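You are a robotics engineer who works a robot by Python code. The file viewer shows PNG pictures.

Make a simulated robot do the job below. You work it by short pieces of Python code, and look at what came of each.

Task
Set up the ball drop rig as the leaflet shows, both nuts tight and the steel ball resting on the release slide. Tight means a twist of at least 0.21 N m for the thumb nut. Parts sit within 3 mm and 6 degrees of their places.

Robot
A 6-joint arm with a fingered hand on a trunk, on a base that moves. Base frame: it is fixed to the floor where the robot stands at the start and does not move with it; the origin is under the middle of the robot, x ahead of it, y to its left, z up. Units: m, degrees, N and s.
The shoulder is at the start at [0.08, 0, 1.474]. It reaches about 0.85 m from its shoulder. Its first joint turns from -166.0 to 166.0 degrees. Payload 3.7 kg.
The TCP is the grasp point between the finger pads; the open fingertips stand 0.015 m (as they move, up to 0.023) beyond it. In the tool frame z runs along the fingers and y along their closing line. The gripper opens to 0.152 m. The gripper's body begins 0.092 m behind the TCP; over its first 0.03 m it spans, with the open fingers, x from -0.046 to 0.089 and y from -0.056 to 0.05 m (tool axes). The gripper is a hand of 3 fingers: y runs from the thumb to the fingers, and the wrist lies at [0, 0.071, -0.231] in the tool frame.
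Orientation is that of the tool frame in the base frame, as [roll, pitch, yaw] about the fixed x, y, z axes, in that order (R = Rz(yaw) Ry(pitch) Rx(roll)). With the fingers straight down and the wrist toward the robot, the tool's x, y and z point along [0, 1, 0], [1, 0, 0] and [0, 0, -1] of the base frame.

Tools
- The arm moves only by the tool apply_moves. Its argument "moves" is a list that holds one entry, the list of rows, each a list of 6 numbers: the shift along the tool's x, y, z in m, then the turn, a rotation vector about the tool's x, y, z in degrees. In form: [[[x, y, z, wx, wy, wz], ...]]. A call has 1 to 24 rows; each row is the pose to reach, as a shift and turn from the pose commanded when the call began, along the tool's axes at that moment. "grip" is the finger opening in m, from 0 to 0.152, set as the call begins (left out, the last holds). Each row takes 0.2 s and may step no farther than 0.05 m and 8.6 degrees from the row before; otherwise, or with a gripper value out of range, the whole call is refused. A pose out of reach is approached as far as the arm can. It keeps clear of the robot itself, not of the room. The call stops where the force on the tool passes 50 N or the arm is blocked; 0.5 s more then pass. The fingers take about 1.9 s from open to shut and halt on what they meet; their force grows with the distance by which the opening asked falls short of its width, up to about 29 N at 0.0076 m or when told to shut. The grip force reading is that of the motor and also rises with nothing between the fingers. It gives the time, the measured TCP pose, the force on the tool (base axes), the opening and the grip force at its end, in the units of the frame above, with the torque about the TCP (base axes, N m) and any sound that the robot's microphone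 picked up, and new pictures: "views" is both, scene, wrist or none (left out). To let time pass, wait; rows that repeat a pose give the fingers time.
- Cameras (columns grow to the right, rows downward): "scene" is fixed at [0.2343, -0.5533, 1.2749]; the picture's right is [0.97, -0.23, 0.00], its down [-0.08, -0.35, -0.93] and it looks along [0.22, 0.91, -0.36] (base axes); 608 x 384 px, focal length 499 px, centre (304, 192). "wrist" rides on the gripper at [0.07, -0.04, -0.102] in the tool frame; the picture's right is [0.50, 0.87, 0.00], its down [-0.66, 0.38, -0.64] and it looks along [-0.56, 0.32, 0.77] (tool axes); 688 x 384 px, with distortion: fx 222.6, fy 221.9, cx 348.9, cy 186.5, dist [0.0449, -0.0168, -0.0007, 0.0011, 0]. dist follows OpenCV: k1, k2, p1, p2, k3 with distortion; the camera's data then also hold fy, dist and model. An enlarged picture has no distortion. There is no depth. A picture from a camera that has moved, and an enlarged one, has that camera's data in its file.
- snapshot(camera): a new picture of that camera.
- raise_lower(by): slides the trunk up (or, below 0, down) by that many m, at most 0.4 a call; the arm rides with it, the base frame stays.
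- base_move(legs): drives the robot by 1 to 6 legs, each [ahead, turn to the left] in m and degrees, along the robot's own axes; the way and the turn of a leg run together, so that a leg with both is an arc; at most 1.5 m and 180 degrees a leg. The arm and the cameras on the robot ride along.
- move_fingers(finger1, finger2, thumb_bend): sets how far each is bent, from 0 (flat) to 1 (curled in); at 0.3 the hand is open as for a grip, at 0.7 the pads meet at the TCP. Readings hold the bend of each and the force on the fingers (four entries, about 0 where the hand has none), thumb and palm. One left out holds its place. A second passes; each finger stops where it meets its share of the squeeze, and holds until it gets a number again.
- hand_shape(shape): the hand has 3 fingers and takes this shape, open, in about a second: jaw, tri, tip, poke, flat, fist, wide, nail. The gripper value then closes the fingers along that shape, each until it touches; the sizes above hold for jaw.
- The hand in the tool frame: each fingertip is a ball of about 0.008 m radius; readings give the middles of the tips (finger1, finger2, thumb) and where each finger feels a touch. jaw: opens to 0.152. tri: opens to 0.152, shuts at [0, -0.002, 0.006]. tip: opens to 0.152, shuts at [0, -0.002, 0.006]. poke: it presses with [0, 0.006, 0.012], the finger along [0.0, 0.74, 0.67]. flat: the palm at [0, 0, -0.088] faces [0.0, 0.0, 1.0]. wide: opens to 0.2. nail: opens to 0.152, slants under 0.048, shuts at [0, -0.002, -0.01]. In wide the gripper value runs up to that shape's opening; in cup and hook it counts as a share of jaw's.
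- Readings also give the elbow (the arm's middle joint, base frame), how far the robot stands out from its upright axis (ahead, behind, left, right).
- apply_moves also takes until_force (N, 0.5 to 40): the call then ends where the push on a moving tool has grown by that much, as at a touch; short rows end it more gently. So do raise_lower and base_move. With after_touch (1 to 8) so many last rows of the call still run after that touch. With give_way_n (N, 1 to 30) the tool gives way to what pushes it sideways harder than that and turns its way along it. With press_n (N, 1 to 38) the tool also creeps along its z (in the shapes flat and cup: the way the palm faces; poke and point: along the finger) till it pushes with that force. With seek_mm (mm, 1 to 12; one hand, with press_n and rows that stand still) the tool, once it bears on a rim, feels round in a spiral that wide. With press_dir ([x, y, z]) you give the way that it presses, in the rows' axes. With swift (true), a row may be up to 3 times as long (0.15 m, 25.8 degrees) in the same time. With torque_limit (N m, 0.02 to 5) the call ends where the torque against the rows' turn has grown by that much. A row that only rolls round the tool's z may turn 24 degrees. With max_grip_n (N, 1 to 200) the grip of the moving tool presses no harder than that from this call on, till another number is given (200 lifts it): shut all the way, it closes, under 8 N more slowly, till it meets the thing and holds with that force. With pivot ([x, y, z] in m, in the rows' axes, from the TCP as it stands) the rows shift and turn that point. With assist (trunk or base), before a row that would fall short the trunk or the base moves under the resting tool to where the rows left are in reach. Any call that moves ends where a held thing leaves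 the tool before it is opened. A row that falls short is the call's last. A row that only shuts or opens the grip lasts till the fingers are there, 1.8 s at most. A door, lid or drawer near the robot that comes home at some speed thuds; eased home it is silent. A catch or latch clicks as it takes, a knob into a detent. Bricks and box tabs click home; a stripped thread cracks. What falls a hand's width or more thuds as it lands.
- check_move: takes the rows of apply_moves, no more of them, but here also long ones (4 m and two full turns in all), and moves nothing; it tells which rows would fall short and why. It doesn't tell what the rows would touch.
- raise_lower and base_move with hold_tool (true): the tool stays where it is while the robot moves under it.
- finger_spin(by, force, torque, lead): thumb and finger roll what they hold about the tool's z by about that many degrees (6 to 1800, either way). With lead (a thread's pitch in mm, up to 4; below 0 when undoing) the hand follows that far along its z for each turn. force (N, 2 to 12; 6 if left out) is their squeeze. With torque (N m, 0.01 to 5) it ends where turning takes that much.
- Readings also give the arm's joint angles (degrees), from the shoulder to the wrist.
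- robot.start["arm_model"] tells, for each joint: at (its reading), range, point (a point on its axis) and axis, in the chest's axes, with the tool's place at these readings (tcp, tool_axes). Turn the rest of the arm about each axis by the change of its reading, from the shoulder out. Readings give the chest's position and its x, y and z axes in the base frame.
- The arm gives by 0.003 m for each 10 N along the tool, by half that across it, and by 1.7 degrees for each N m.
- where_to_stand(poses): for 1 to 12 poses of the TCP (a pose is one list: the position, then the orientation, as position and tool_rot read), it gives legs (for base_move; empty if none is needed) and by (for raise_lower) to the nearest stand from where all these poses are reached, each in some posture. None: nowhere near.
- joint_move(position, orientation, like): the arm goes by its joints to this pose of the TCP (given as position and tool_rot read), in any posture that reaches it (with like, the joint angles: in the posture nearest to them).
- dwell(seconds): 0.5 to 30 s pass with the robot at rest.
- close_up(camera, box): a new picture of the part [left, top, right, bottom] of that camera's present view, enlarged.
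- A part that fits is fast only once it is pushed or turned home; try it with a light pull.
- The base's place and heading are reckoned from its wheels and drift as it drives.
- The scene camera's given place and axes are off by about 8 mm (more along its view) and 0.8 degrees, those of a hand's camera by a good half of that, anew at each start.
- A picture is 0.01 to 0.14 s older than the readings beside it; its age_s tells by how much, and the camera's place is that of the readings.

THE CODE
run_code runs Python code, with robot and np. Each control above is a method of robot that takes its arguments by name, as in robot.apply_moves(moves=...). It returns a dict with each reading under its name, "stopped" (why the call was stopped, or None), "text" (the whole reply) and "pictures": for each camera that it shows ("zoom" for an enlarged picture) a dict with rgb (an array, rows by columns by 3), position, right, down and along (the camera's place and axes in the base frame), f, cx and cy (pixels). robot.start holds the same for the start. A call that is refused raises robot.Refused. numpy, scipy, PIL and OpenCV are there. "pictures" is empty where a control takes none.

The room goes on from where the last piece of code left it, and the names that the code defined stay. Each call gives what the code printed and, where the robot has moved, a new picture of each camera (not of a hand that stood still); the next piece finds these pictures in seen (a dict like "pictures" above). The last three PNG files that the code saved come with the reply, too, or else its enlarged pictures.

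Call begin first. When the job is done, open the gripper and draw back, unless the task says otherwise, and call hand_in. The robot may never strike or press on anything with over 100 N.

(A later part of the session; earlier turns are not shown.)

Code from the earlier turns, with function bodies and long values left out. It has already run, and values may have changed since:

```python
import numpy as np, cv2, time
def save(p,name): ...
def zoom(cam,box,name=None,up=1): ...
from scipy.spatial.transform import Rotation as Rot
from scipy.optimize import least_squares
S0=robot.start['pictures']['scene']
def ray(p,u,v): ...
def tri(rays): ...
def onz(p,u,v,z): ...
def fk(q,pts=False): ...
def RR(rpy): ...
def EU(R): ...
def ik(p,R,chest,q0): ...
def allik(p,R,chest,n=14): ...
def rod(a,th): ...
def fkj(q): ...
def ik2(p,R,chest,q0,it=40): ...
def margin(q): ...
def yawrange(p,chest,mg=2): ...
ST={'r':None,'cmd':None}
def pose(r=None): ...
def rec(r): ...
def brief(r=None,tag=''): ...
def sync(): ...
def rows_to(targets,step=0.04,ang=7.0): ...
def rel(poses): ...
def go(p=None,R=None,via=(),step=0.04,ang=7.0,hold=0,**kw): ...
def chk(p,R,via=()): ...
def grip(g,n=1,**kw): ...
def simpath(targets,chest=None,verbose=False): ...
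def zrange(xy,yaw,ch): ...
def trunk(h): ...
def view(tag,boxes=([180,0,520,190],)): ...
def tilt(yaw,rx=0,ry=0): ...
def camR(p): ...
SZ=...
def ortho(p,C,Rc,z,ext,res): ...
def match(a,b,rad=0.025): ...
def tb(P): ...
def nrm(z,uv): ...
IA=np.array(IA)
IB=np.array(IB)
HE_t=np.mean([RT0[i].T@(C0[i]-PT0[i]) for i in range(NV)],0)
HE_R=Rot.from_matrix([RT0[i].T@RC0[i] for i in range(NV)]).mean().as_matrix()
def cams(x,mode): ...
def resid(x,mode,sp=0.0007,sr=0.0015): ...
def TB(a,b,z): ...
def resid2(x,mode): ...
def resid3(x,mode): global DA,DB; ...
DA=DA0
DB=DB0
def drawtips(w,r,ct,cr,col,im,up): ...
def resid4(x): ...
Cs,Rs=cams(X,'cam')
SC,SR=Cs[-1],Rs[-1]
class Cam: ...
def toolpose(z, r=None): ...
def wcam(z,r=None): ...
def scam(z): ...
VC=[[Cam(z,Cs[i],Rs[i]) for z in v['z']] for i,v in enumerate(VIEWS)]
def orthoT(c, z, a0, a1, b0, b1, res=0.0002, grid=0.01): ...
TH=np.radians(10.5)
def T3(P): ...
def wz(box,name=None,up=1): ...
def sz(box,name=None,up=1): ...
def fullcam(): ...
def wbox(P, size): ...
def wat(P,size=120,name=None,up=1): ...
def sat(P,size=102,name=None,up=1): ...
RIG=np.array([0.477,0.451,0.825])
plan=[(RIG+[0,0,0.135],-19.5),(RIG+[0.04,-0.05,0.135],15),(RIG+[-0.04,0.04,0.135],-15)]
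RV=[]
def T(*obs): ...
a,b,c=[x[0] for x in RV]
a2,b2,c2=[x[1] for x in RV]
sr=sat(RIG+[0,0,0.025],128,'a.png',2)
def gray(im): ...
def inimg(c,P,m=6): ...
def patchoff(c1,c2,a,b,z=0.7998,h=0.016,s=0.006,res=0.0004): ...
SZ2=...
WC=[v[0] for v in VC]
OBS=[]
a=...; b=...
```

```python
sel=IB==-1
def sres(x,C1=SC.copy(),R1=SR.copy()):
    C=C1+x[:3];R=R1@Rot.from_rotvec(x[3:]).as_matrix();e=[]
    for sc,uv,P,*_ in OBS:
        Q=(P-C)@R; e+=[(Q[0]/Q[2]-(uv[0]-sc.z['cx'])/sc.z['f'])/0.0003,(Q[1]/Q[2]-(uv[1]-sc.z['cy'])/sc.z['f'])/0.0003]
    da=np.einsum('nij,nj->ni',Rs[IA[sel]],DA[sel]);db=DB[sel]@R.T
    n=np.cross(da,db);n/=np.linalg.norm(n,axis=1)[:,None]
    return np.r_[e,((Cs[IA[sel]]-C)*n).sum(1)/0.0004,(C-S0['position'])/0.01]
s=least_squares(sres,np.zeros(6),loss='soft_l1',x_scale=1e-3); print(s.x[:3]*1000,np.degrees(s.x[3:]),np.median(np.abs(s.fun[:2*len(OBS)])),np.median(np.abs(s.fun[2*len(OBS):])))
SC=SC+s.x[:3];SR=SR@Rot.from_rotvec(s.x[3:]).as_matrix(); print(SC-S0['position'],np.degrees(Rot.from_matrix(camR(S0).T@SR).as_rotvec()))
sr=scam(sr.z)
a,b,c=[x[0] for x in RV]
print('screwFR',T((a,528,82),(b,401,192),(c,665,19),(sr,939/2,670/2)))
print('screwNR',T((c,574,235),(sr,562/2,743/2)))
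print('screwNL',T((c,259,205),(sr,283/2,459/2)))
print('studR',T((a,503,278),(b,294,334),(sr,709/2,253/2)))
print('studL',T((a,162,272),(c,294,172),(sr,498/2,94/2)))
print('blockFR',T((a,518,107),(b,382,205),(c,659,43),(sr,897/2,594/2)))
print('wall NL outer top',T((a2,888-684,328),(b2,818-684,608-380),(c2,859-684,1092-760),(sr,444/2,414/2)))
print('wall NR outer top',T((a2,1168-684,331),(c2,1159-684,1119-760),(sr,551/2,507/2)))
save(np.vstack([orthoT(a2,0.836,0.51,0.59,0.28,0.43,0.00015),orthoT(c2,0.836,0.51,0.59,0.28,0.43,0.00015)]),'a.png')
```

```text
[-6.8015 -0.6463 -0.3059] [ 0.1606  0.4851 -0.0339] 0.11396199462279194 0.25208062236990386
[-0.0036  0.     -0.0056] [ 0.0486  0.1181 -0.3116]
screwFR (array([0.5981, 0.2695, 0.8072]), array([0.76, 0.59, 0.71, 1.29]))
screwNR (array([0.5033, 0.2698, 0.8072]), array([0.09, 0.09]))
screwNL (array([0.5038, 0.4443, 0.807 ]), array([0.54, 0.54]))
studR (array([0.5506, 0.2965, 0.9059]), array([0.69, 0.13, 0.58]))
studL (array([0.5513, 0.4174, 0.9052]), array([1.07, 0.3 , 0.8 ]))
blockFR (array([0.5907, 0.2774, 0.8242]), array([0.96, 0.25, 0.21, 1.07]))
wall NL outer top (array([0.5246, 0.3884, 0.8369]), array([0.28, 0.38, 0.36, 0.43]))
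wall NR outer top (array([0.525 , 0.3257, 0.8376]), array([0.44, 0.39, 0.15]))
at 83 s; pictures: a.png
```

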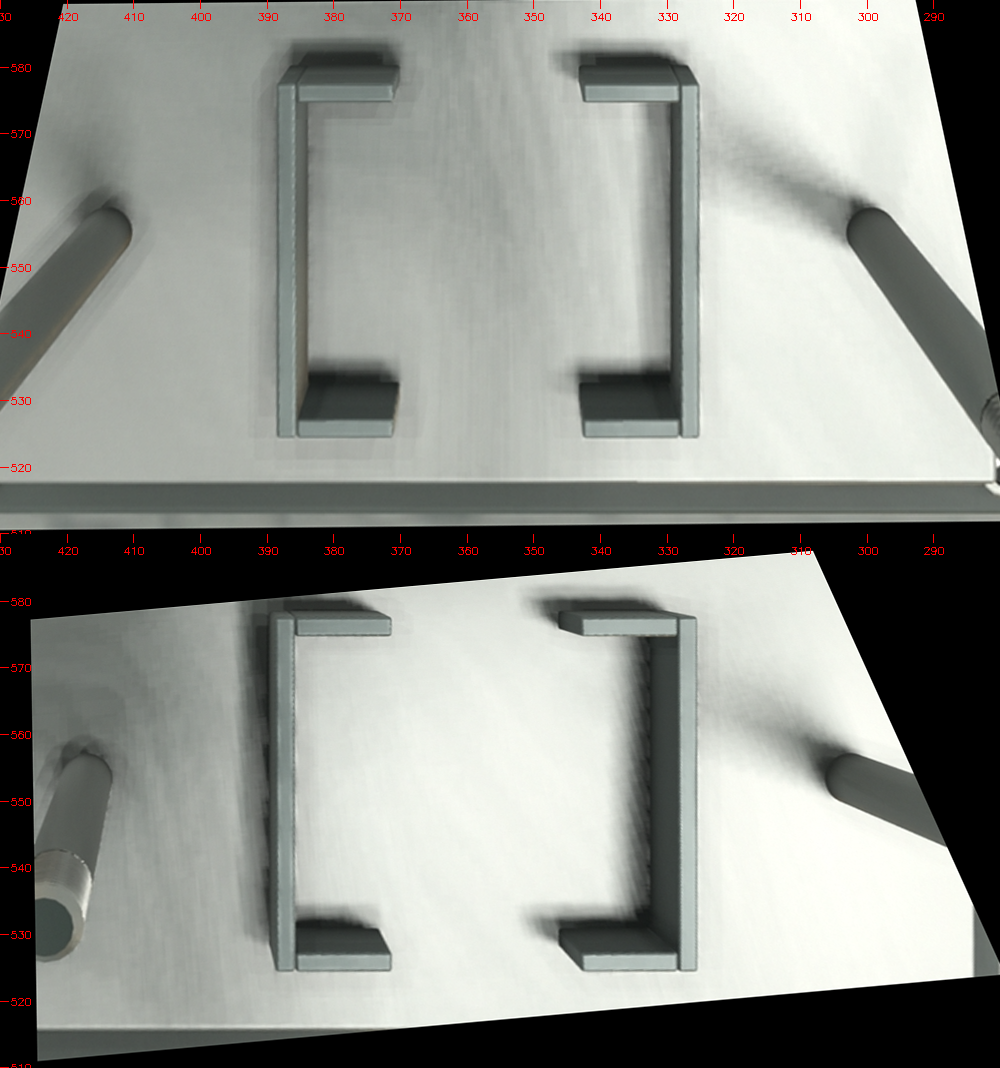

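```python
RA,RB=0.551,0.357
go([0.46,0.36,0.98],-19.5)
MV={}
for nm,(a,b,z,y) in {'pad':(0.52,0.13,0.90,-19.5),'sample':(0.52,0.0,0.91,-19.5)}.items():
    print(simpath([(TB(a,b,0.96),y),(TB(a,b,z),y)]))
    go(TB(a,b,0.96),y); r=go(TB(a,b,z),y); brief(); rec(robot.dwell(seconds=0.5))
    MV[nm]=[wz([180,0,520,190]),wat(TB(a-0.005,b,0.81),160)]
save(np.vstack([orthoT(MV['pad'][0],0.812,0.42,0.58,0.03,0.22,0.0002),]),'a.png')
save(np.vstack([orthoT(MV['sample'][0],0.812,0.42,0.58,-0.13,0.08,0.0002),]),'b.png')
```

```text
(np.float64(22.6), (array([0.466, 0.333, 0.976]), array([-36.,  29.,   0.,  87.,  21., -82., 149.])), array([-22.,  20.,   0.,  85.,  29., -78., 133.]))
 p [0.4875 0.2211 0.8993] rot [180.0, -0.3, -19.5] F [0.9, 0.3, -0.3] T [-0.01, 0.02, 0.01] op 0.1505 gf 0.0 stop: None
(np.float64(17.2), (array([0.511, 0.095, 0.96 ]), array([ -4.,  22.,   0.,  96.,  37., -98., 125.])), array([ -4.,  20.,   0.,  88.,  36., -90., 119.]))
 p [0.5115 0.0926 0.9088] rot [180.0, -0.3, -19.6] F [-0.4, -0.5, -0.5] T [0.03, -0.05, -0.02] op 0.1505 gf 0.1 stop: None
at 90 s; pictures: scene, wrist, a.png, b.png
```

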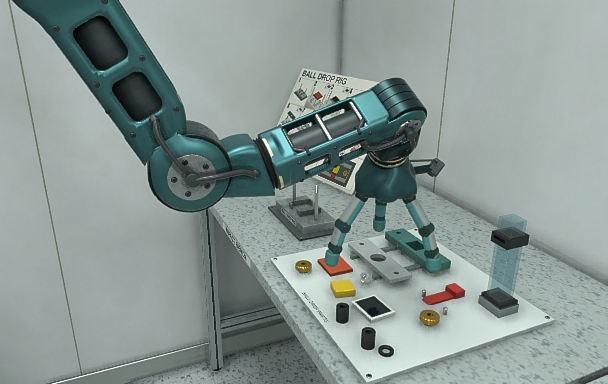

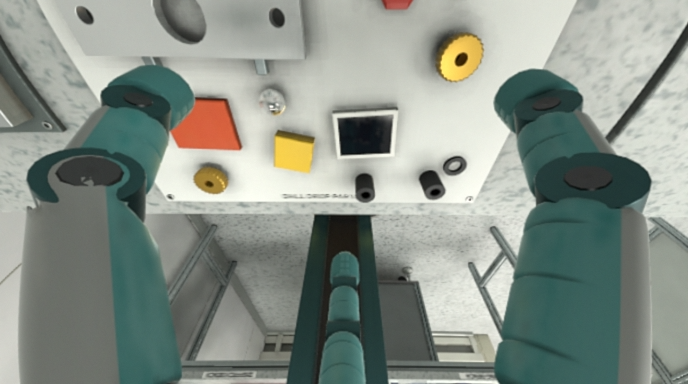

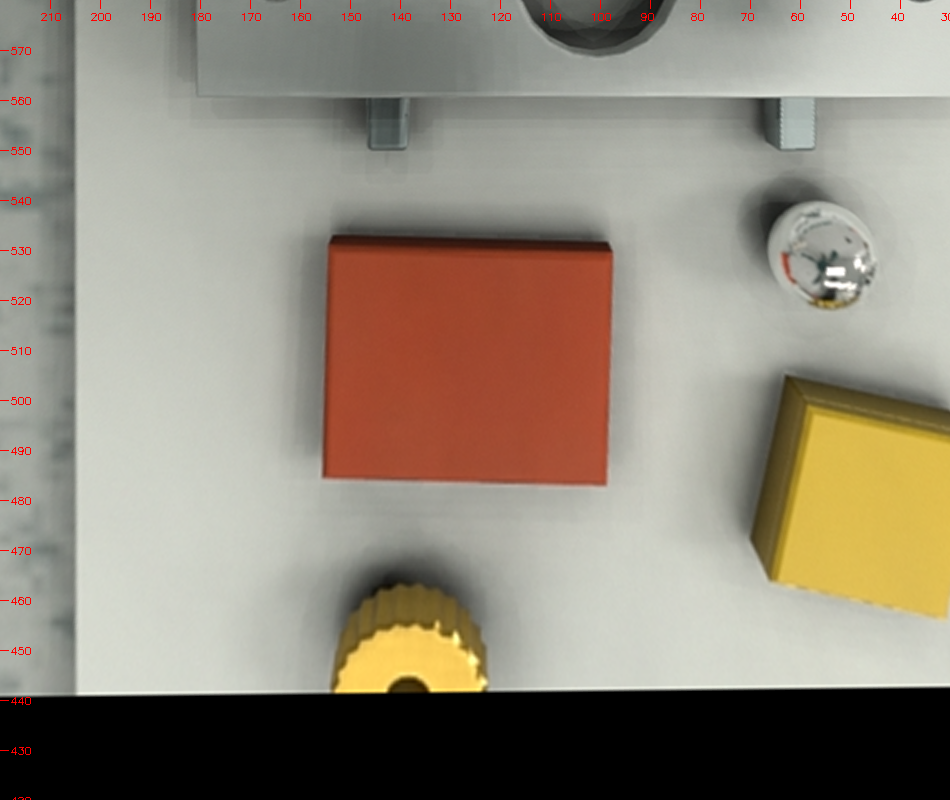

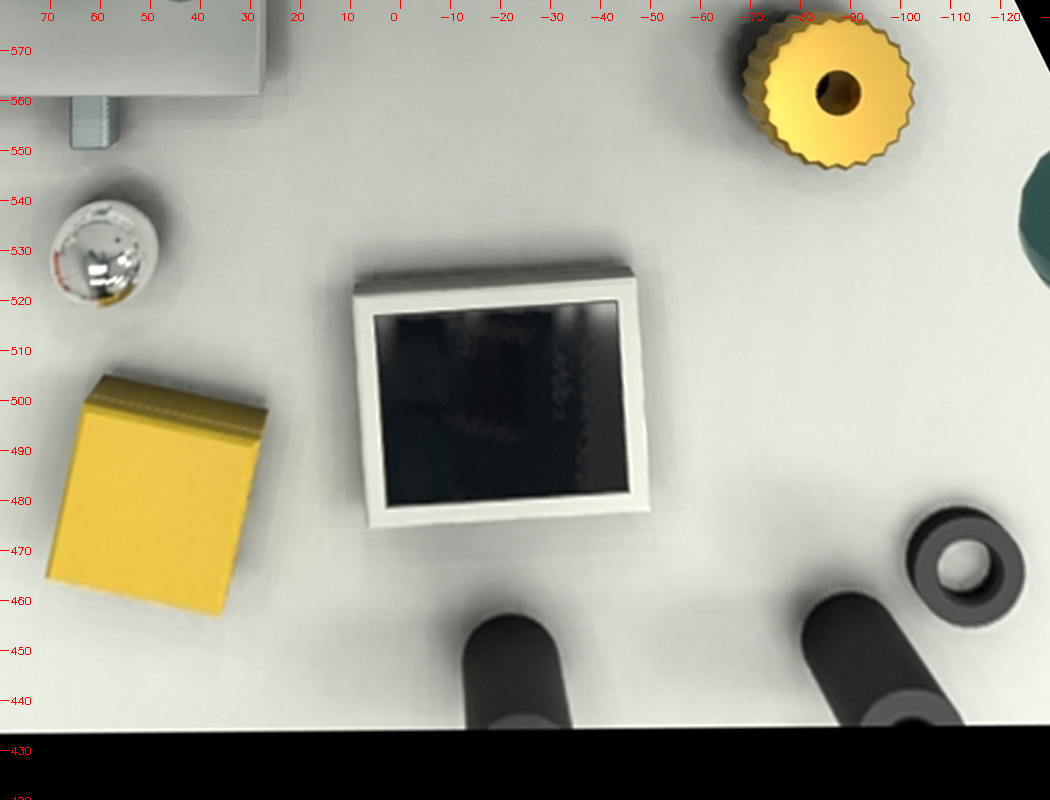

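```python
go(TB(0.52,0.13,0.96),-19.5)
s1=sat(TB(0.49,0.105,0.81),102,'a.png',2)
s2=sat(TB(0.49,-0.03,0.81),102,'b.png',2)
```

```text
at 91 s; pictures: scene, wrist, a.png, b.png
```

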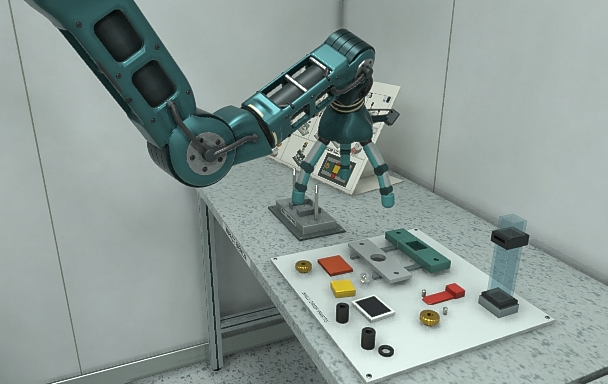

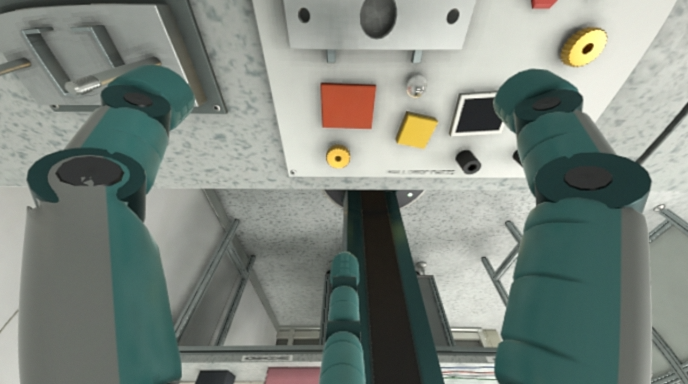

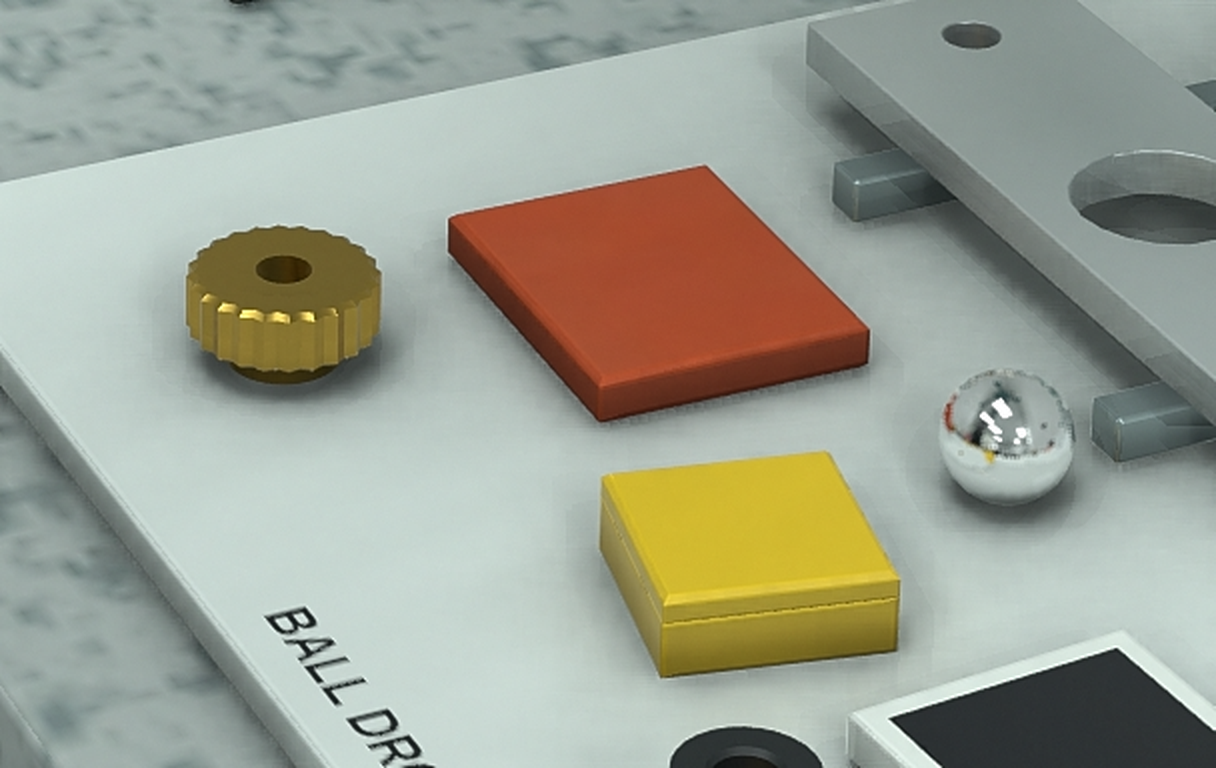

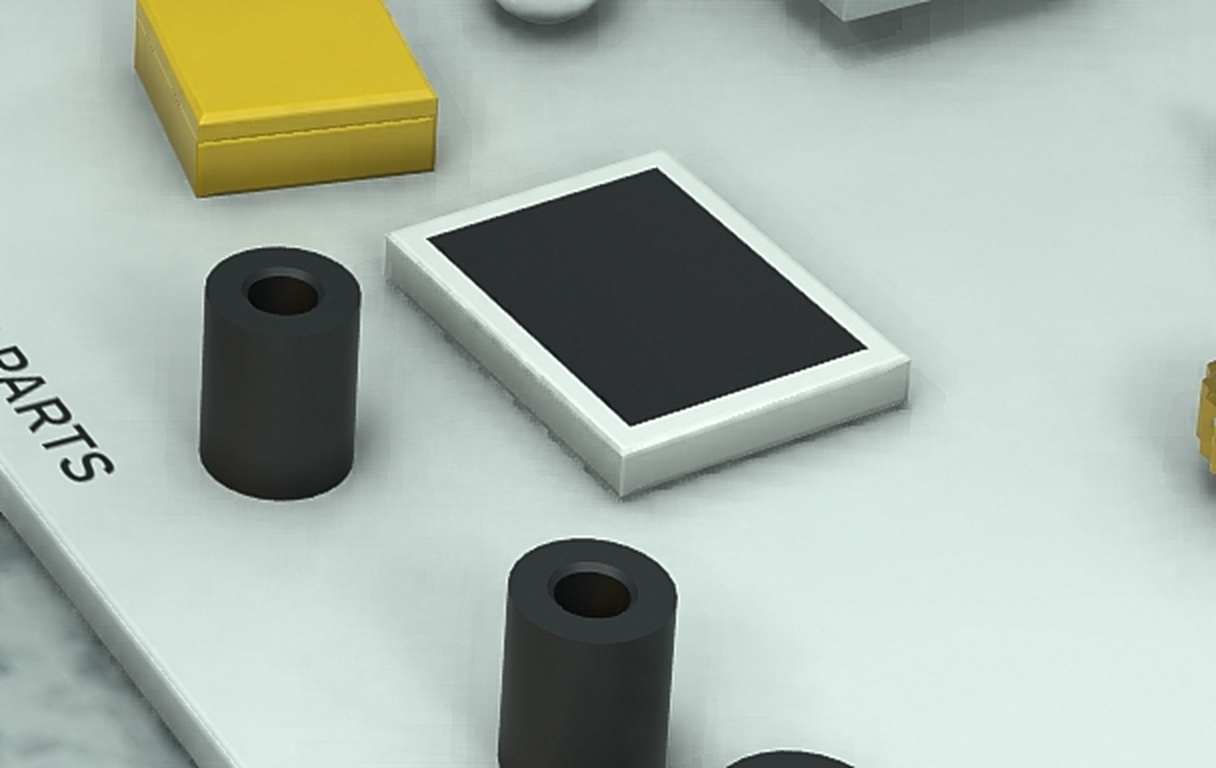

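```python
def O(c,z,a1,b1,x,y,res=0.0002):
    uv=c.proj(TB(a1-y*res,b1-x*res,z)); return (c,uv[0],uv[1])
def hs(c,u,v,P):
    # height at which the ray passes over P's vertical
    o,d=c.ray(u,v); t=((P[:2]-o[:2])@d[:2])/(d[:2]@d[:2]); return (o+t*d)[2]
w=MV['pad'][0]
for nm,(x,y),(u,v) in (('NL',(323,478),(448,218)),('NR',(607,486),(600,386)),('FR',(613,252),(870,329)),('FL',(328,244),(706,165))):
    print('pad',nm,T(O(w,.812,.58,.22,x,y),(s1,u/2,v/2)))
P=TB(0.4835,0.099,0); print('pad bottom',hs(s1,601/2,421/2,P),hs(s1,600/2,386/2,P))
w=MV['sample'][0]
for nm,(x,y),(u,v) in (('NL',(386,508),(426,238)),('NR',(630,492),(631,427)),('FR',(617,300),(868,348)),('FL',(374,316),(657,167))):
    print('glass',nm,T(O(w,.812,.58,.08,x,y),(s2,u/2,v/2)))
X_,e=T(O(w,.812,.58,.08,650,511),(s2,622/2,456/2)); print(X_,e,hs(s2,622/2,497/2,TB(*X_)))
print('ball',T(O(w,.812,.58,.08,105,252),O(MV['pad'][0],.812,.58,.22,822,254),(s1,1007/2,437/2)))
print('cap NR',T(O(w,.812,.58,.08,220,616),(s1,663/2,603/2)))
print('cap NL',T(O(w,.812,.58,.08,46,578),(s1,602/2,478/2)))
print('cap FR',T(O(w,.812,.58,.08,260,440),(s1,900/2,578/2)))
```

```text
pad NL (array([0.4861, 0.155 , 0.8148]), array([0.02, 0.02]))
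pad NR (array([0.4847, 0.099 , 0.8149]), array([0.08, 0.08]))
pad FR (array([0.5305, 0.0979, 0.8147]), array([0.1, 0.1]))
pad FL (array([0.5319, 0.1542, 0.8147]), array([0.22, 0.22]))
pad bottom 0.8092068983506608 0.8152165869283361
glass NL (array([0.4804, 0.003 , 0.8159]), array([0.44, 0.44]))
glass NR (array([ 0.4835, -0.0448,  0.8159]), array([0.48, 0.48]))
glass FR (array([ 0.5211, -0.0422,  0.816 ]), array([0.53, 0.53]))
glass FL (array([0.5181, 0.0053, 0.816 ]), array([0.47, 0.47]))
[ 0.4796 -0.049   0.8154] [0.35 0.35] 0.8094041897038671
ball (array([0.5311, 0.0577, 0.8174]), array([0.53, 0.07, 0.5 ]))
cap NR (array([0.4623, 0.0346, 0.8201]), array([0.45, 0.45]))
cap NL (array([0.4695, 0.068 , 0.8198]), array([0.29, 0.29]))
cap FR (array([0.4958, 0.0271, 0.82  ]), array([0.59, 0.59]))
at 91 s; pictures: none, as the robot has not moved
```

```python
go(TB(0.50,0.05,1.0),-19.5)
ims=[]
for sh in('jaw','nail'):
    rec(robot.hand_shape(shape=sh))
    row=[]
    for g in(0.085,0.067,0.054,0.035):
        grip(g,6); r=rec(robot.dwell(seconds=1)); p,R=pose()
        c=sat(p+[-0.035,0,0.03],102)
        im=c.rgb.copy()
        for t in r['fingertips']:
            u,v=c.proj(p+R@np.array(t)); rr=0.008*c.z['f']/((p-c.C)@c.R[:,2]); cv2.circle(im,(int(u),int(v)),int(rr),(255,255,0),1)
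        row.append(im[:,120:480]); print(sh,g,r['opening'],r['bend'],r['fingertips'])
    ims.append(np.hstack(row))
save(np.vstack(ims),'a.png')
```

```text
jaw 0.085 0.0846 [0.48, 0.48, 0.48] [[0.0437, 0.0256, 0.0059], [-0.0439, 0.0258, 0.006], [0.0003, -0.0509, 0.0057]]
jaw 0.067 0.0662 [0.52, 0.53, 0.52] [[0.0357, 0.0213, 0.0058], [-0.0362, 0.0198, 0.0059], [0.0, -0.0409, 0.0056]]
jaw 0.054 0.0552 [0.56, 0.56, 0.55] [[0.0306, 0.0176, 0.0064], [-0.0298, 0.0185, 0.0058], [-0.0003, -0.0353, 0.006]]
jaw 0.035 0.0349 [0.61, 0.61, 0.61] [[0.0224, 0.0134, 0.006], [-0.022, 0.0124, 0.0058], [-0.0004, -0.0266, 0.0063]]
nail 0.085 0.085 [0.48, 0.48, 0.48] [[0.0442, 0.0246, 0.0064], [-0.0432, 0.0237, 0.007], [0.0005, -0.0506, 0.0059]]
nail 0.067 0.0677 [0.53, 0.53, 0.49] [[0.0357, 0.0206, 0.0031], [-0.0357, 0.0218, 0.0024], [-0.0003, -0.0421, 0.0028]]
nail 0.054 0.0536 [0.59, 0.59, 0.46] [[0.0312, 0.0175, -0.0059], [-0.0305, 0.0179, -0.0055], [-0.0002, -0.0359, -0.006]]
nail 0.035 0.0349 [0.66, 0.66, 0.52] [[0.0215, 0.0126, -0.0103], [-0.0217, 0.0137, -0.0103], [0.0003, -0.0264, -0.0101]]
at 119 s; pictures: scene, wrist, a.png
```

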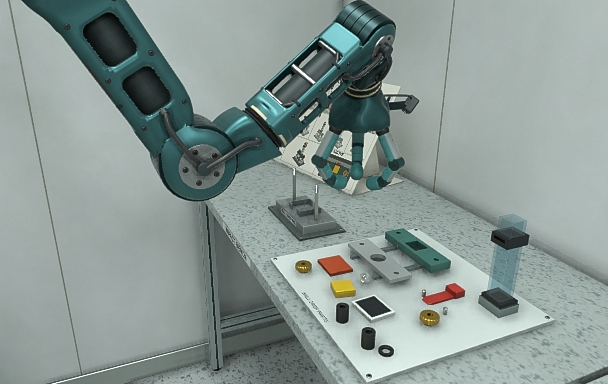

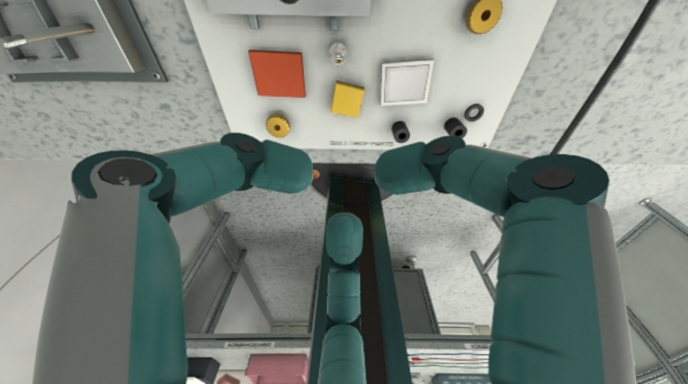

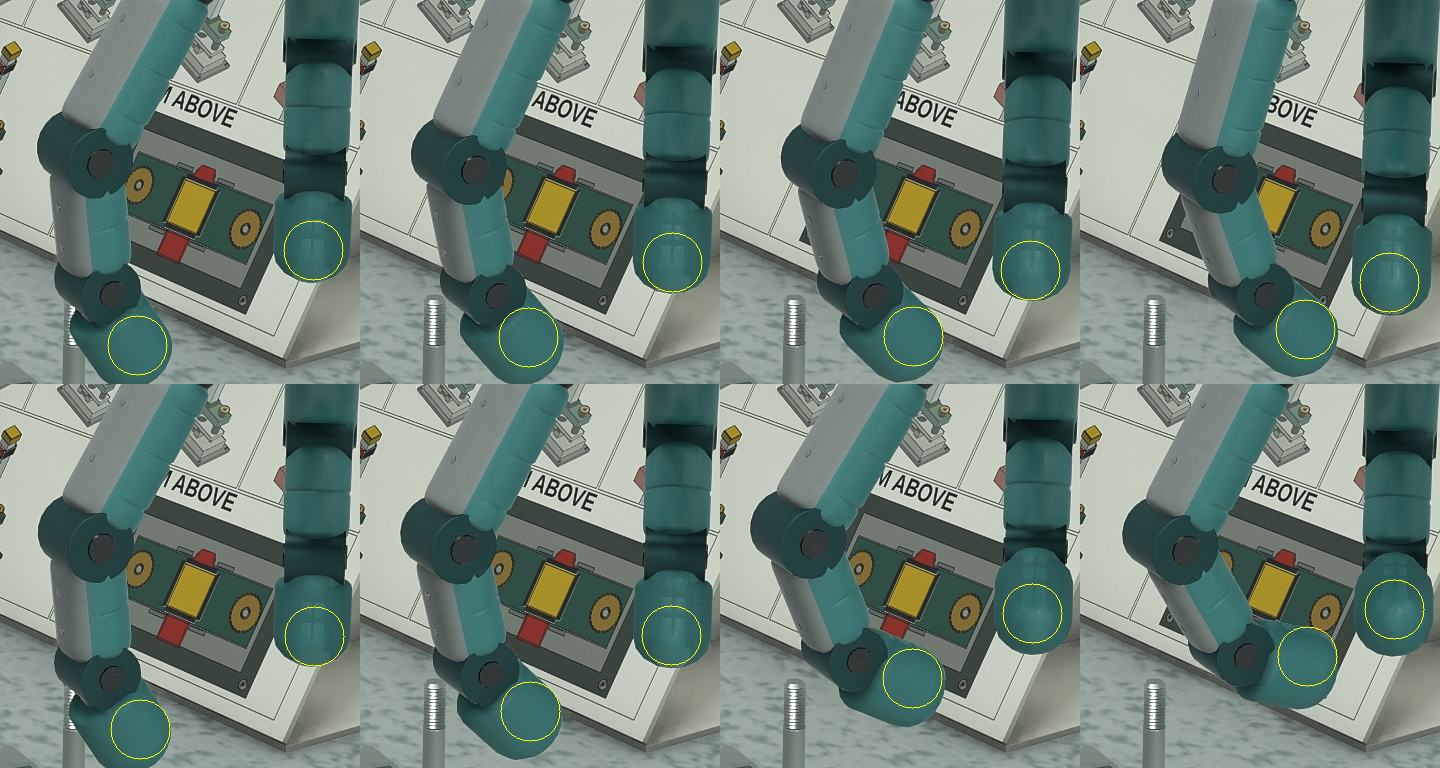

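```python
def zrange(xy,yaw,ch):
    ok=[];az=np.degrees(np.arctan2(xy[1],xy[0]-.08));rel_=yaw-az
    for z in np.arange(0.81,1.2,0.02):
        q,e=ik2([xy[0],xy[1],z],RR([180,0,yaw]),[0,0,ch],[-az+10,25,0,80,30,-80,135 if rel_<-30 else 90] if rel_>-90 else [-az-10,25,0,80,-30,-80,-135])
        if e<1e-3 and margin(q)>2 and q[3]>15: ok.append(round(z,2))
    return (float(ok[0]),float(ok[-1])) if ok else None
for y in (40,-80):
  for nm,p in {'rig':TB(RA,RB,0),'pad':TB(.504,.1265,0),'sample':TB(.5,-.02,0)}.items():
    print(y,nm,[(ch,zrange(p,y,ch)) for ch in (1.2,1.24,1.28,1.32,1.36,1.4)])
w=MV['sample'][0]
print('nutA',T((MV['pad'][0],*MV['pad'][0].proj(TB(0.4405,0.1383,.812))),(s1,284/2,269/2)))
print('spA',T3(s2.onz(283/2,292/2,0.8385)),'spB',T3(s2.onz(592/2,591/2,0.8385)))
```

```text
40 rig [(1.2, (0.85, 1.09)), (1.24, (0.89, 1.13)), (1.28, (0.93, 1.17)), (1.32, (0.97, 1.19)), (1.36, (1.01, 1.19)), (1.4, (1.05, 1.19))]
40 pad [(1.2, None), (1.24, None), (1.28, None), (1.32, (0.81, 0.83)), (1.36, (0.81, 0.87)), (1.4, (0.81, 0.91))]
40 sample [(1.2, None), (1.24, None), (1.28, None), (1.32, None), (1.36, (0.81, 0.81)), (1.4, (0.81, 0.85))]
-80 rig [(1.2, (0.81, 1.19)), (1.24, (0.81, 1.19)), (1.28, (0.81, 1.19)), (1.32, (0.83, 1.19)), (1.36, (0.87, 1.19)), (1.4, (0.91, 1.19))]
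-80 pad [(1.2, (0.81, 0.91)), (1.24, (0.81, 0.95)), (1.28, (0.81, 0.99)), (1.32, (0.81, 1.03)), (1.36, (0.81, 1.07)), (1.4, (0.81, 1.11))]
-80 sample [(1.2, None), (1.24, None), (1.28, None), (1.32, None), (1.36, None), (1.4, None)]
nutA (array([0.4498, 0.1376, 0.8228]), array([0.15, 0.15]))
spA [ 0.4402 -0.0292  0.8385] spB [ 0.4446 -0.0972  0.8385]
at 119 s; pictures: none, as the robot has not moved
```

```python
Y0=-19.5
def est():
    w=robot.snapshot(camera='wrist')['pictures']['wrist']; return toolpose(w)
def fine(p,R=None,n=1,**kw):
    p=np.array(p,float)
    if R is None: R=ST.get('Rdes',ST['cmd'][1])
    elif np.isscalar(R): R=RR([180,0,R])
    ST['Rdes']=R
    r=go(p,R,**kw)
    for k in range(n):
        if r['stopped']: break
        rec(robot.dwell(seconds=0.5)); pe,Re=est(); pc,Rc=ST['cmd']
        e=p-pe; er=Rot.from_matrix(R@Re.T).as_rotvec()
        if np.linalg.norm(e)<0.0005 and np.degrees(np.linalg.norm(er))<0.25: break
        if np.linalg.norm(e)>0.006: print('large error',e); break
        r=go(pc+e,Rot.from_rotvec(er).as_matrix()@Rc)
    return r
def dz(d,**kw): return go(ST['cmd'][0]+[0,0,d],**kw)
def dT(da=0,db=0,dz_=0,dyaw=0,**kw): return go(ST['cmd'][0]+TB(da,db,dz_),Rot.from_rotvec([0,0,np.radians(dyaw)]).as_matrix()@ST['cmd'][1],**kw)
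def hand(r=None):
    r=r or ST['r']; p,R=pose(r)
    print('  T',T3(p).round(4),'rot',r['tool_rot'],'F',r.get('mean force',r['wrist_force']),'Tq',r['wrist_torque'],'op',r['opening'],'gf',r['grasp_force'],'ff',r['finger forces'],'r',[round(float(np.hypot(*t[:2]))*1000,1) for t in r['fingertips']],'z',[round(t[2]*1000,1) for t in r['fingertips']],'touch',r.get('touch'),'stop:',r['stopped'],[l for l in r['text'].split('\n') if 'sound' in l or 'heard' in l])
def both(P,ws=130,ss=102,name='a.png',up=1):
    w=wat(P,ws); s=sat(P,ss)
    im=np.zeros((384,688+608,3),np.uint8); im[:w.rgb.shape[0],:w.rgb.shape[1]]=w.rgb[:384,:688]; im[:s.rgb.shape[0],688:688+s.rgb.shape[1]]=s.rgb[:384,:608]
    if name: save(im,name)
    return w,s
NA=TB(0.4498,0.1376,0.823)
rec(robot.hand_shape(shape='jaw'))
print(simpath([(NA+[0,0,0.1],Y0),(NA,Y0)]))
go(NA+[0,0,0.1],Y0,grip=0.044); fine(NA+[0,0,0.035],Y0); hand(); print(T3(est()[0]))
w,s=both(NA)
save(orthoT(w,0.823,0.425,0.475,0.11,0.165,0.0001,0.005),'b.png')
```

```text
(np.float64(15.4), (array([0.469, 0.156, 0.985]), array([ -14.,   19.,    0.,  107.,   33., -100.,  137.])), array([-26.,   8.,   0.,  86.,  29., -67., 130.]))
  T [0.4524 0.1383 0.8593] rot [179.9, 0.2, -19.5] F [-0.2, 0.4, 0.5] Tq [-0.02, -0.01, -0.01] op 0.043 gf 0.0 ff [0.0, 0.0, 0.0, 0.0, 0.0, 0.1] r [29.7, 30.0, 29.7] z [6.5, 6.5, 6.7] touch None stop: None []
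[0.4516 0.1388 0.859 ]
at 123 s; pictures: scene, wrist, a.png, b.png
```

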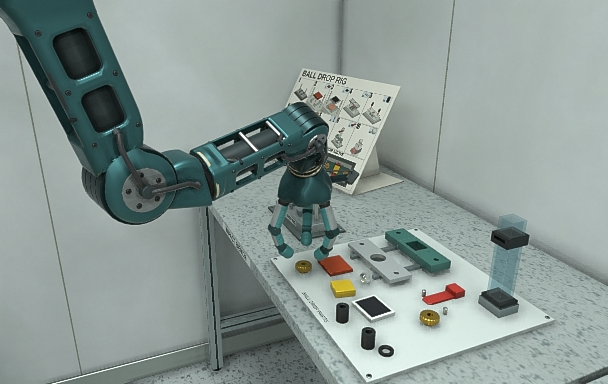

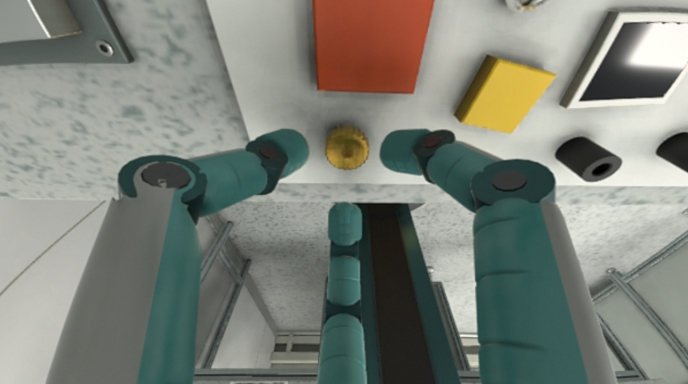

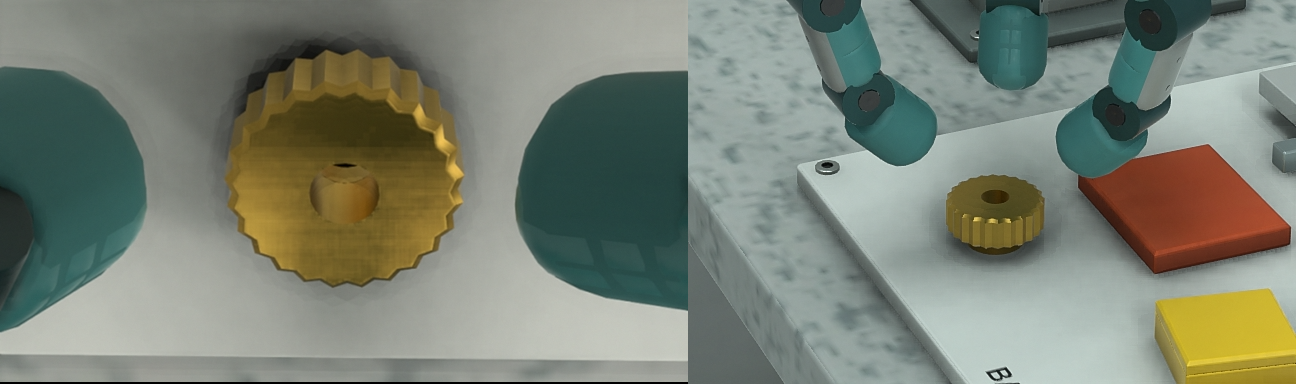

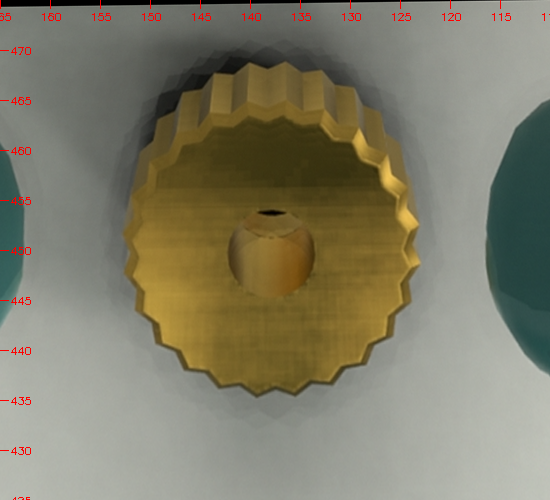

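```python
def vis(P=NA):
    return None
print('cmd',T3(ST['cmd'][0]))
base=ST['cmd'][0].copy()
def nutpos():
    w=wat(NA,130); im=w.rgb.astype(float); m=((im[...,0]-im[...,2])>45)&(im[...,1]>0.6*im[...,0])
    ys,xs=np.nonzero(m); return w,xs.mean()+.5,ys.mean()+.5
w,u,v=nutpos(); o,d=w.ray(u,v); ref=w.onz(u,v,0.82)
for d_ in [(0,0,0),(-1,0,0),(-2,0,0),(-3,0,0),(-2,0,0),(-1,0,0),(-1,-1,0),(-1,-2,0),(-1,-3,0),(-1,-2,0),(-1,-1,0),(-1,-1,10),(-1,-1,0)]:
    go(base+TB(*d_)/1000); r=rec(robot.dwell(seconds=0.5)); w,u,v=nutpos()
    Rt=camR(w.z)@HE_R.T; pt=np.array(w.z['position'])-Rt@HE_t
    vis_=w.tp+(ref-w.onz(u,v,0.82))
    print(d_,'tcp',(T3(pose()[0]-base)*1000).round(1),'cam',(T3(pt-base)*1000).round(1),'vis',(T3(vis_-base)*1000).round(1),r['tool_rot'],r['chest position'][2])
```

```text
cmd [0.4516 0.1399 0.8581]
(0, 0, 0) tcp [ 0.6 -1.7  1.4] cam [-0.5 -0.8  0.9] vis [-0.1 -1.   1.1] [179.9, 0.2, -19.5] 1.4006
(-1, 0, 0) tcp [ 0.5 -1.6  1.3] cam [-0.5 -0.8  0.8] vis [-0.3 -1.1  1. ] [179.9, 0.2, -19.5] 1.4006
(-2, 0, 0) tcp [-2.1 -2.1  0.1] cam [-1.5 -2.2  0.5] vis [-2.  -1.6  0.4] [179.9, 0.2, -19.5] 1.4006
(-3, 0, 0) tcp [-4.3 -1.1  0.8] cam [-3.3 -1.3  0.6] vis [-3.3 -0.9  0.7] [179.9, 0.2, -19.5] 1.4006
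(-2, 0, 0) tcp [-4.2 -1.1  0.8] cam [-3.3 -1.3  0.6] vis [-2.4 -1.1  0.7] [179.9, 0.2, -19.5] 1.4006
(-1, 0, 0) tcp [-0.9 -0.5  0.2] cam [-0.4 -0.8  1.5] vis [-1.4 -0.4  1.1] [179.9, 0.2, -19.5] 1.4006
(-1, -1, 0) tcp [-0.4 -2.8  0.4] cam [ 0.  -2.3  0.5] vis [-1.3 -1.6  0.5] [179.9, 0.2, -19.5] 1.4006
(-1, -2, 0) tcp [-0.7 -3.9  0.3] cam [-1.  -3.2 -0.4] vis [-1.7 -2.5 -0.2] [179.9, 0.2, -19.5] 1.4006
(-1, -3, 0) tcp [ 0.3 -4.2 -0.3] cam [ 0.2 -3.9  1. ] vis [-1.3 -3.6  0.6] [179.9, 0.2, -19.5] 1.4006
(-1, -2, 0) tcp [-0.3 -3.4 -0.7] cam [-1.4 -4.8 -0.1] vis [-1.3 -3.  -0.3] [179.9, 0.2, -19.5] 1.4006
(-1, -1, 0) tcp [ 0.2 -1.7  0.2] cam [-0.9 -2.5  0.5] vis [-0.9 -1.9  0.4] [179.9, 0.2, -19.5] 1.4006
(-1, -1, 10) tcp [-0.7 -3.8 10.8] cam [-0.7 -2.3  9.9] vis [-1.6 -1.8 10.2] [179.9, 0.2, -19.5] 1.4006
(-1, -1, 0) tcp [-0.4 -3.3  1. ] cam [ 0.3 -2.2  1. ] vis [-0.9 -2.5  1. ] [179.9, 0.2, -19.5] 1.4006
at 136 s; pictures: scene, wrist, 272_zoom.png, 276_zoom.png, 280_zoom.png
```

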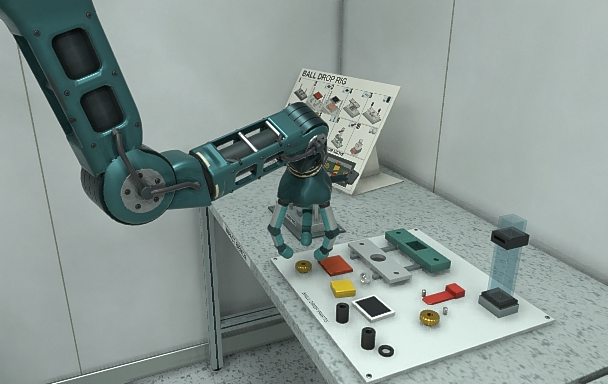

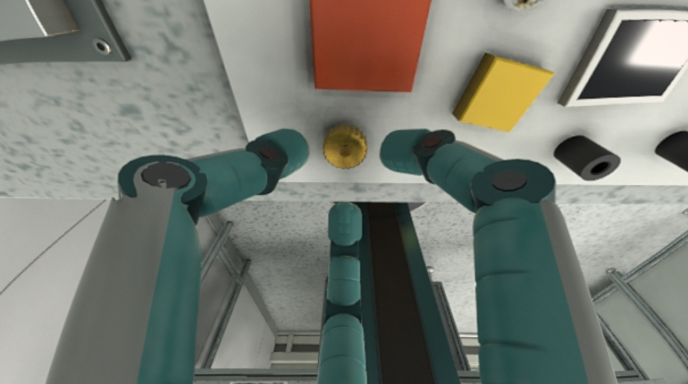

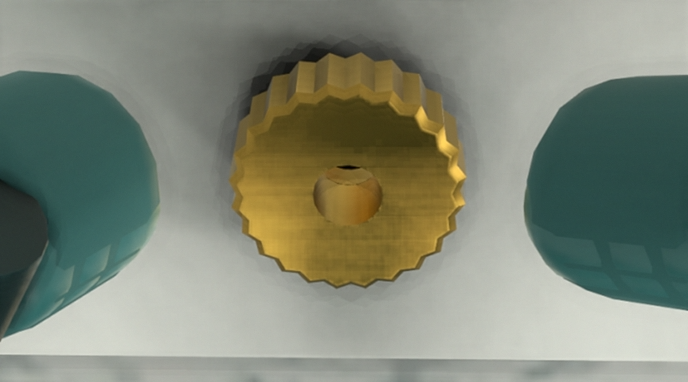

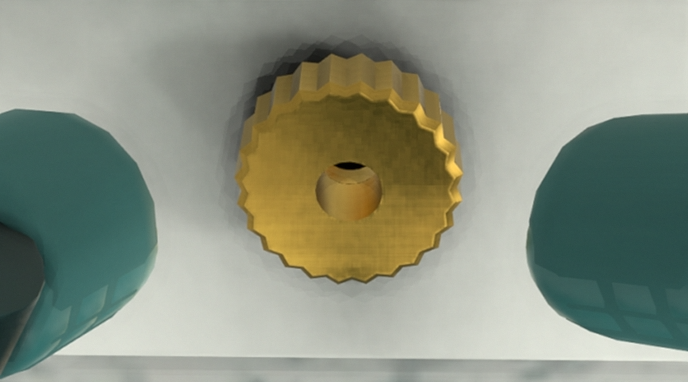

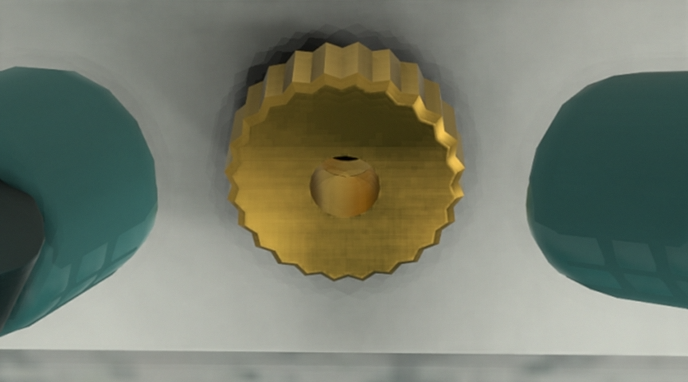

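```python
def fine(p,R=Y0,hs_=(0.012,0.006,0.0),**kw):
    p=np.array(p,float)
    if np.isscalar(R): R=RR([180,0,R])
    E=[];ER=[]
    for h in hs_:
        r=go(p+[0,0,h],R,hold=1,**kw)
        if r['stopped']: return r
        pe,Re=est(); E.append(pe-ST['cmd'][0]); ER.append(Rot.from_matrix(Re@ST['cmd'][1].T).as_rotvec())
    e=np.mean(E,0);er=np.mean(ER,0)
    ST['cmd']=(ST['cmd'][0]+e,Rot.from_rotvec(er).as_matrix()@ST['cmd'][1])
    print('  fine off',(e*1000).round(1),np.degrees(er).round(2))
    return go(p,R,hold=1)
def down(z,f=3.0,step=0.003,**kw):
    p=ST['cmd'][0].copy();p0=p.copy();R=ST['cmd'][1];p[2]=z
    r=go(p,R,step=step,until_force=f,**kw)
    if r['stopped']:
        # the command stays on the line: keep x, y and the turn
        ST['cmd']=(np.r_[p0[:2],est()[0][2]],R)
    return r
fine(TB(0.4497,0.1378,0.85))
r=down(0.8255); hand()
r=grip(0.0,3,max_grip_n=8); hand()
r=rec(robot.dwell(seconds=0.5)); hand()
w,s=both(NA)
```

```text
fine off [ 0.6 -1.7  1. ] [-0.11 -0.08 -0.08]
  T [0.4504 0.1377 0.8248] rot [179.9, -0.2, -19.5] F [-0.2, 0.6, -0.4] Tq [-0.01, 0.02, 0.0] op 0.043 gf 0.0 ff [0.0, 0.1, 0.0, 0.1, 0.0, 0.1] r [29.7, 30.0, 29.7] z [6.5, 6.5, 6.7] touch None stop: None []
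  T [0.4503 0.1377 0.8245] rot [179.9, -0.2, -19.5] F [-0.05, 0.07, 0.08] Tq [0.0, -0.02, 0.0] op 0.0273 gf 7.8 ff [6.2, 6.3, 0.0, 0.1, 6.0, 0.0] r [21.4, 21.9, 19.3] z [5.8, 5.9, 4.7] touch [[0.0125, 0.009, 0.0059], [-0.0129, 0.0081, 0.0062], [0.0013, -0.0144, 0.0052]] stop: None []
  T [0.4504 0.1377 0.8245] rot [179.9, -0.2, -19.5] F [-0.34, -0.24, 0.33] Tq [0.03, 0.0, -0.01] op 0.0273 gf 7.6 ff [6.2, 6.4, 0.0, 0.0, 5.9, 0.0] r [21.4, 21.9, 19.3] z [5.8, 5.9, 4.7] touch [[0.0135, 0.0089, 0.0057], [-0.013, 0.0084, 0.0055], [0.0018, -0.0147, 0.0055]] stop: None []
at 143 s; pictures: scene, wrist, a.png
```

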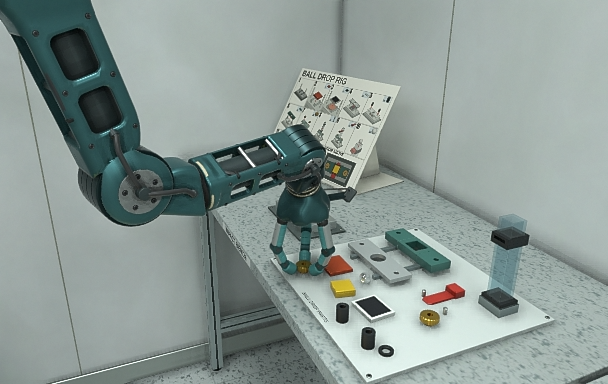

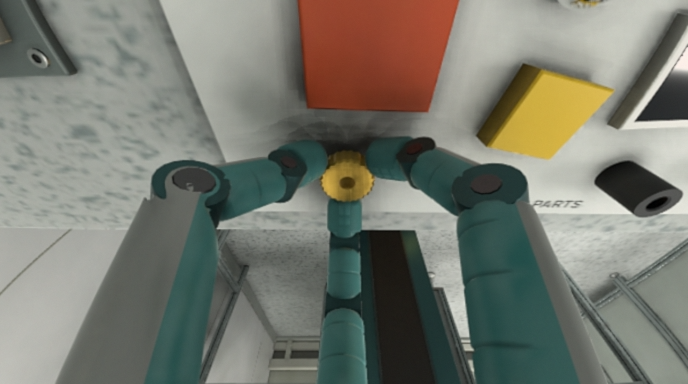

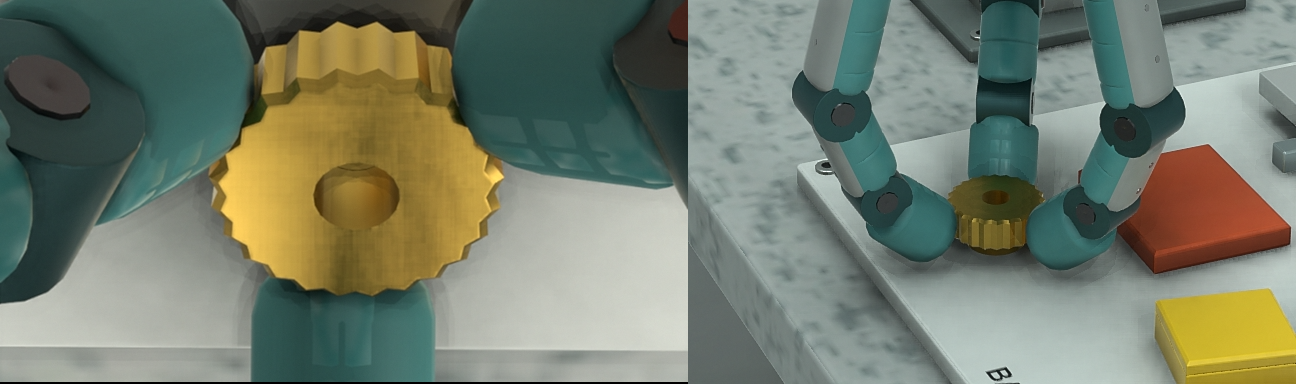

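```python
dz(0.012,step=0.006); hand()
go(TB(0.437,0.180,0.8375),step=0.015)
r=down(0.8245,f=2.0,step=0.002); hand()
grip(0.046,2); hand()
dz(0.05,step=0.015)
NA=TB(0.437,0.180,0.823)
w,s=both(NA)
```

```text
T [0.449  0.1384 0.8373] rot [-180.0, -0.3, -19.5] F [-0.4, 0.3, -0.6] Tq [0.0, -0.02, 0.01] op 0.0273 gf 7.9 ff [6.2, 6.3, 0.0, 0.0, 5.9, 0.0] r [21.4, 21.9, 19.3] z [5.8, 5.9, 4.7] touch [[0.0141, 0.0092, 0.006], [-0.0135, 0.0078, 0.0064], [0.001, -0.0141, 0.005]] stop: None []
  T [0.4368 0.1804 0.8245] rot [-179.7, 0.2, -19.6] F [0.3, 0.4, 0.4] Tq [-0.01, 0.01, 0.01] op 0.0273 gf 8.2 ff [6.5, 6.4, 0.0, 0.0, 6.1, 0.2] r [20.9, 21.9, 19.3] z [5.8, 5.9, 4.7] touch [[0.0129, 0.0088, 0.0052], [-0.0129, 0.0077, 0.0059], [0.0007, -0.0145, 0.0051]] stop: None []
  T [0.4366 0.1803 0.8242] rot [-179.7, 0.2, -19.6] F [0.03, 0.15, 0.27] Tq [-0.01, -0.02, -0.01] op 0.0467 gf 0.0 ff [0.0, 0.1, 0.0, 0.0, 0.1, 0.0] r [31.4, 30.6, 30.9] z [6.5, 6.4, 5.6] touch None stop: None []
at 149 s; pictures: scene, wrist, a.png
```

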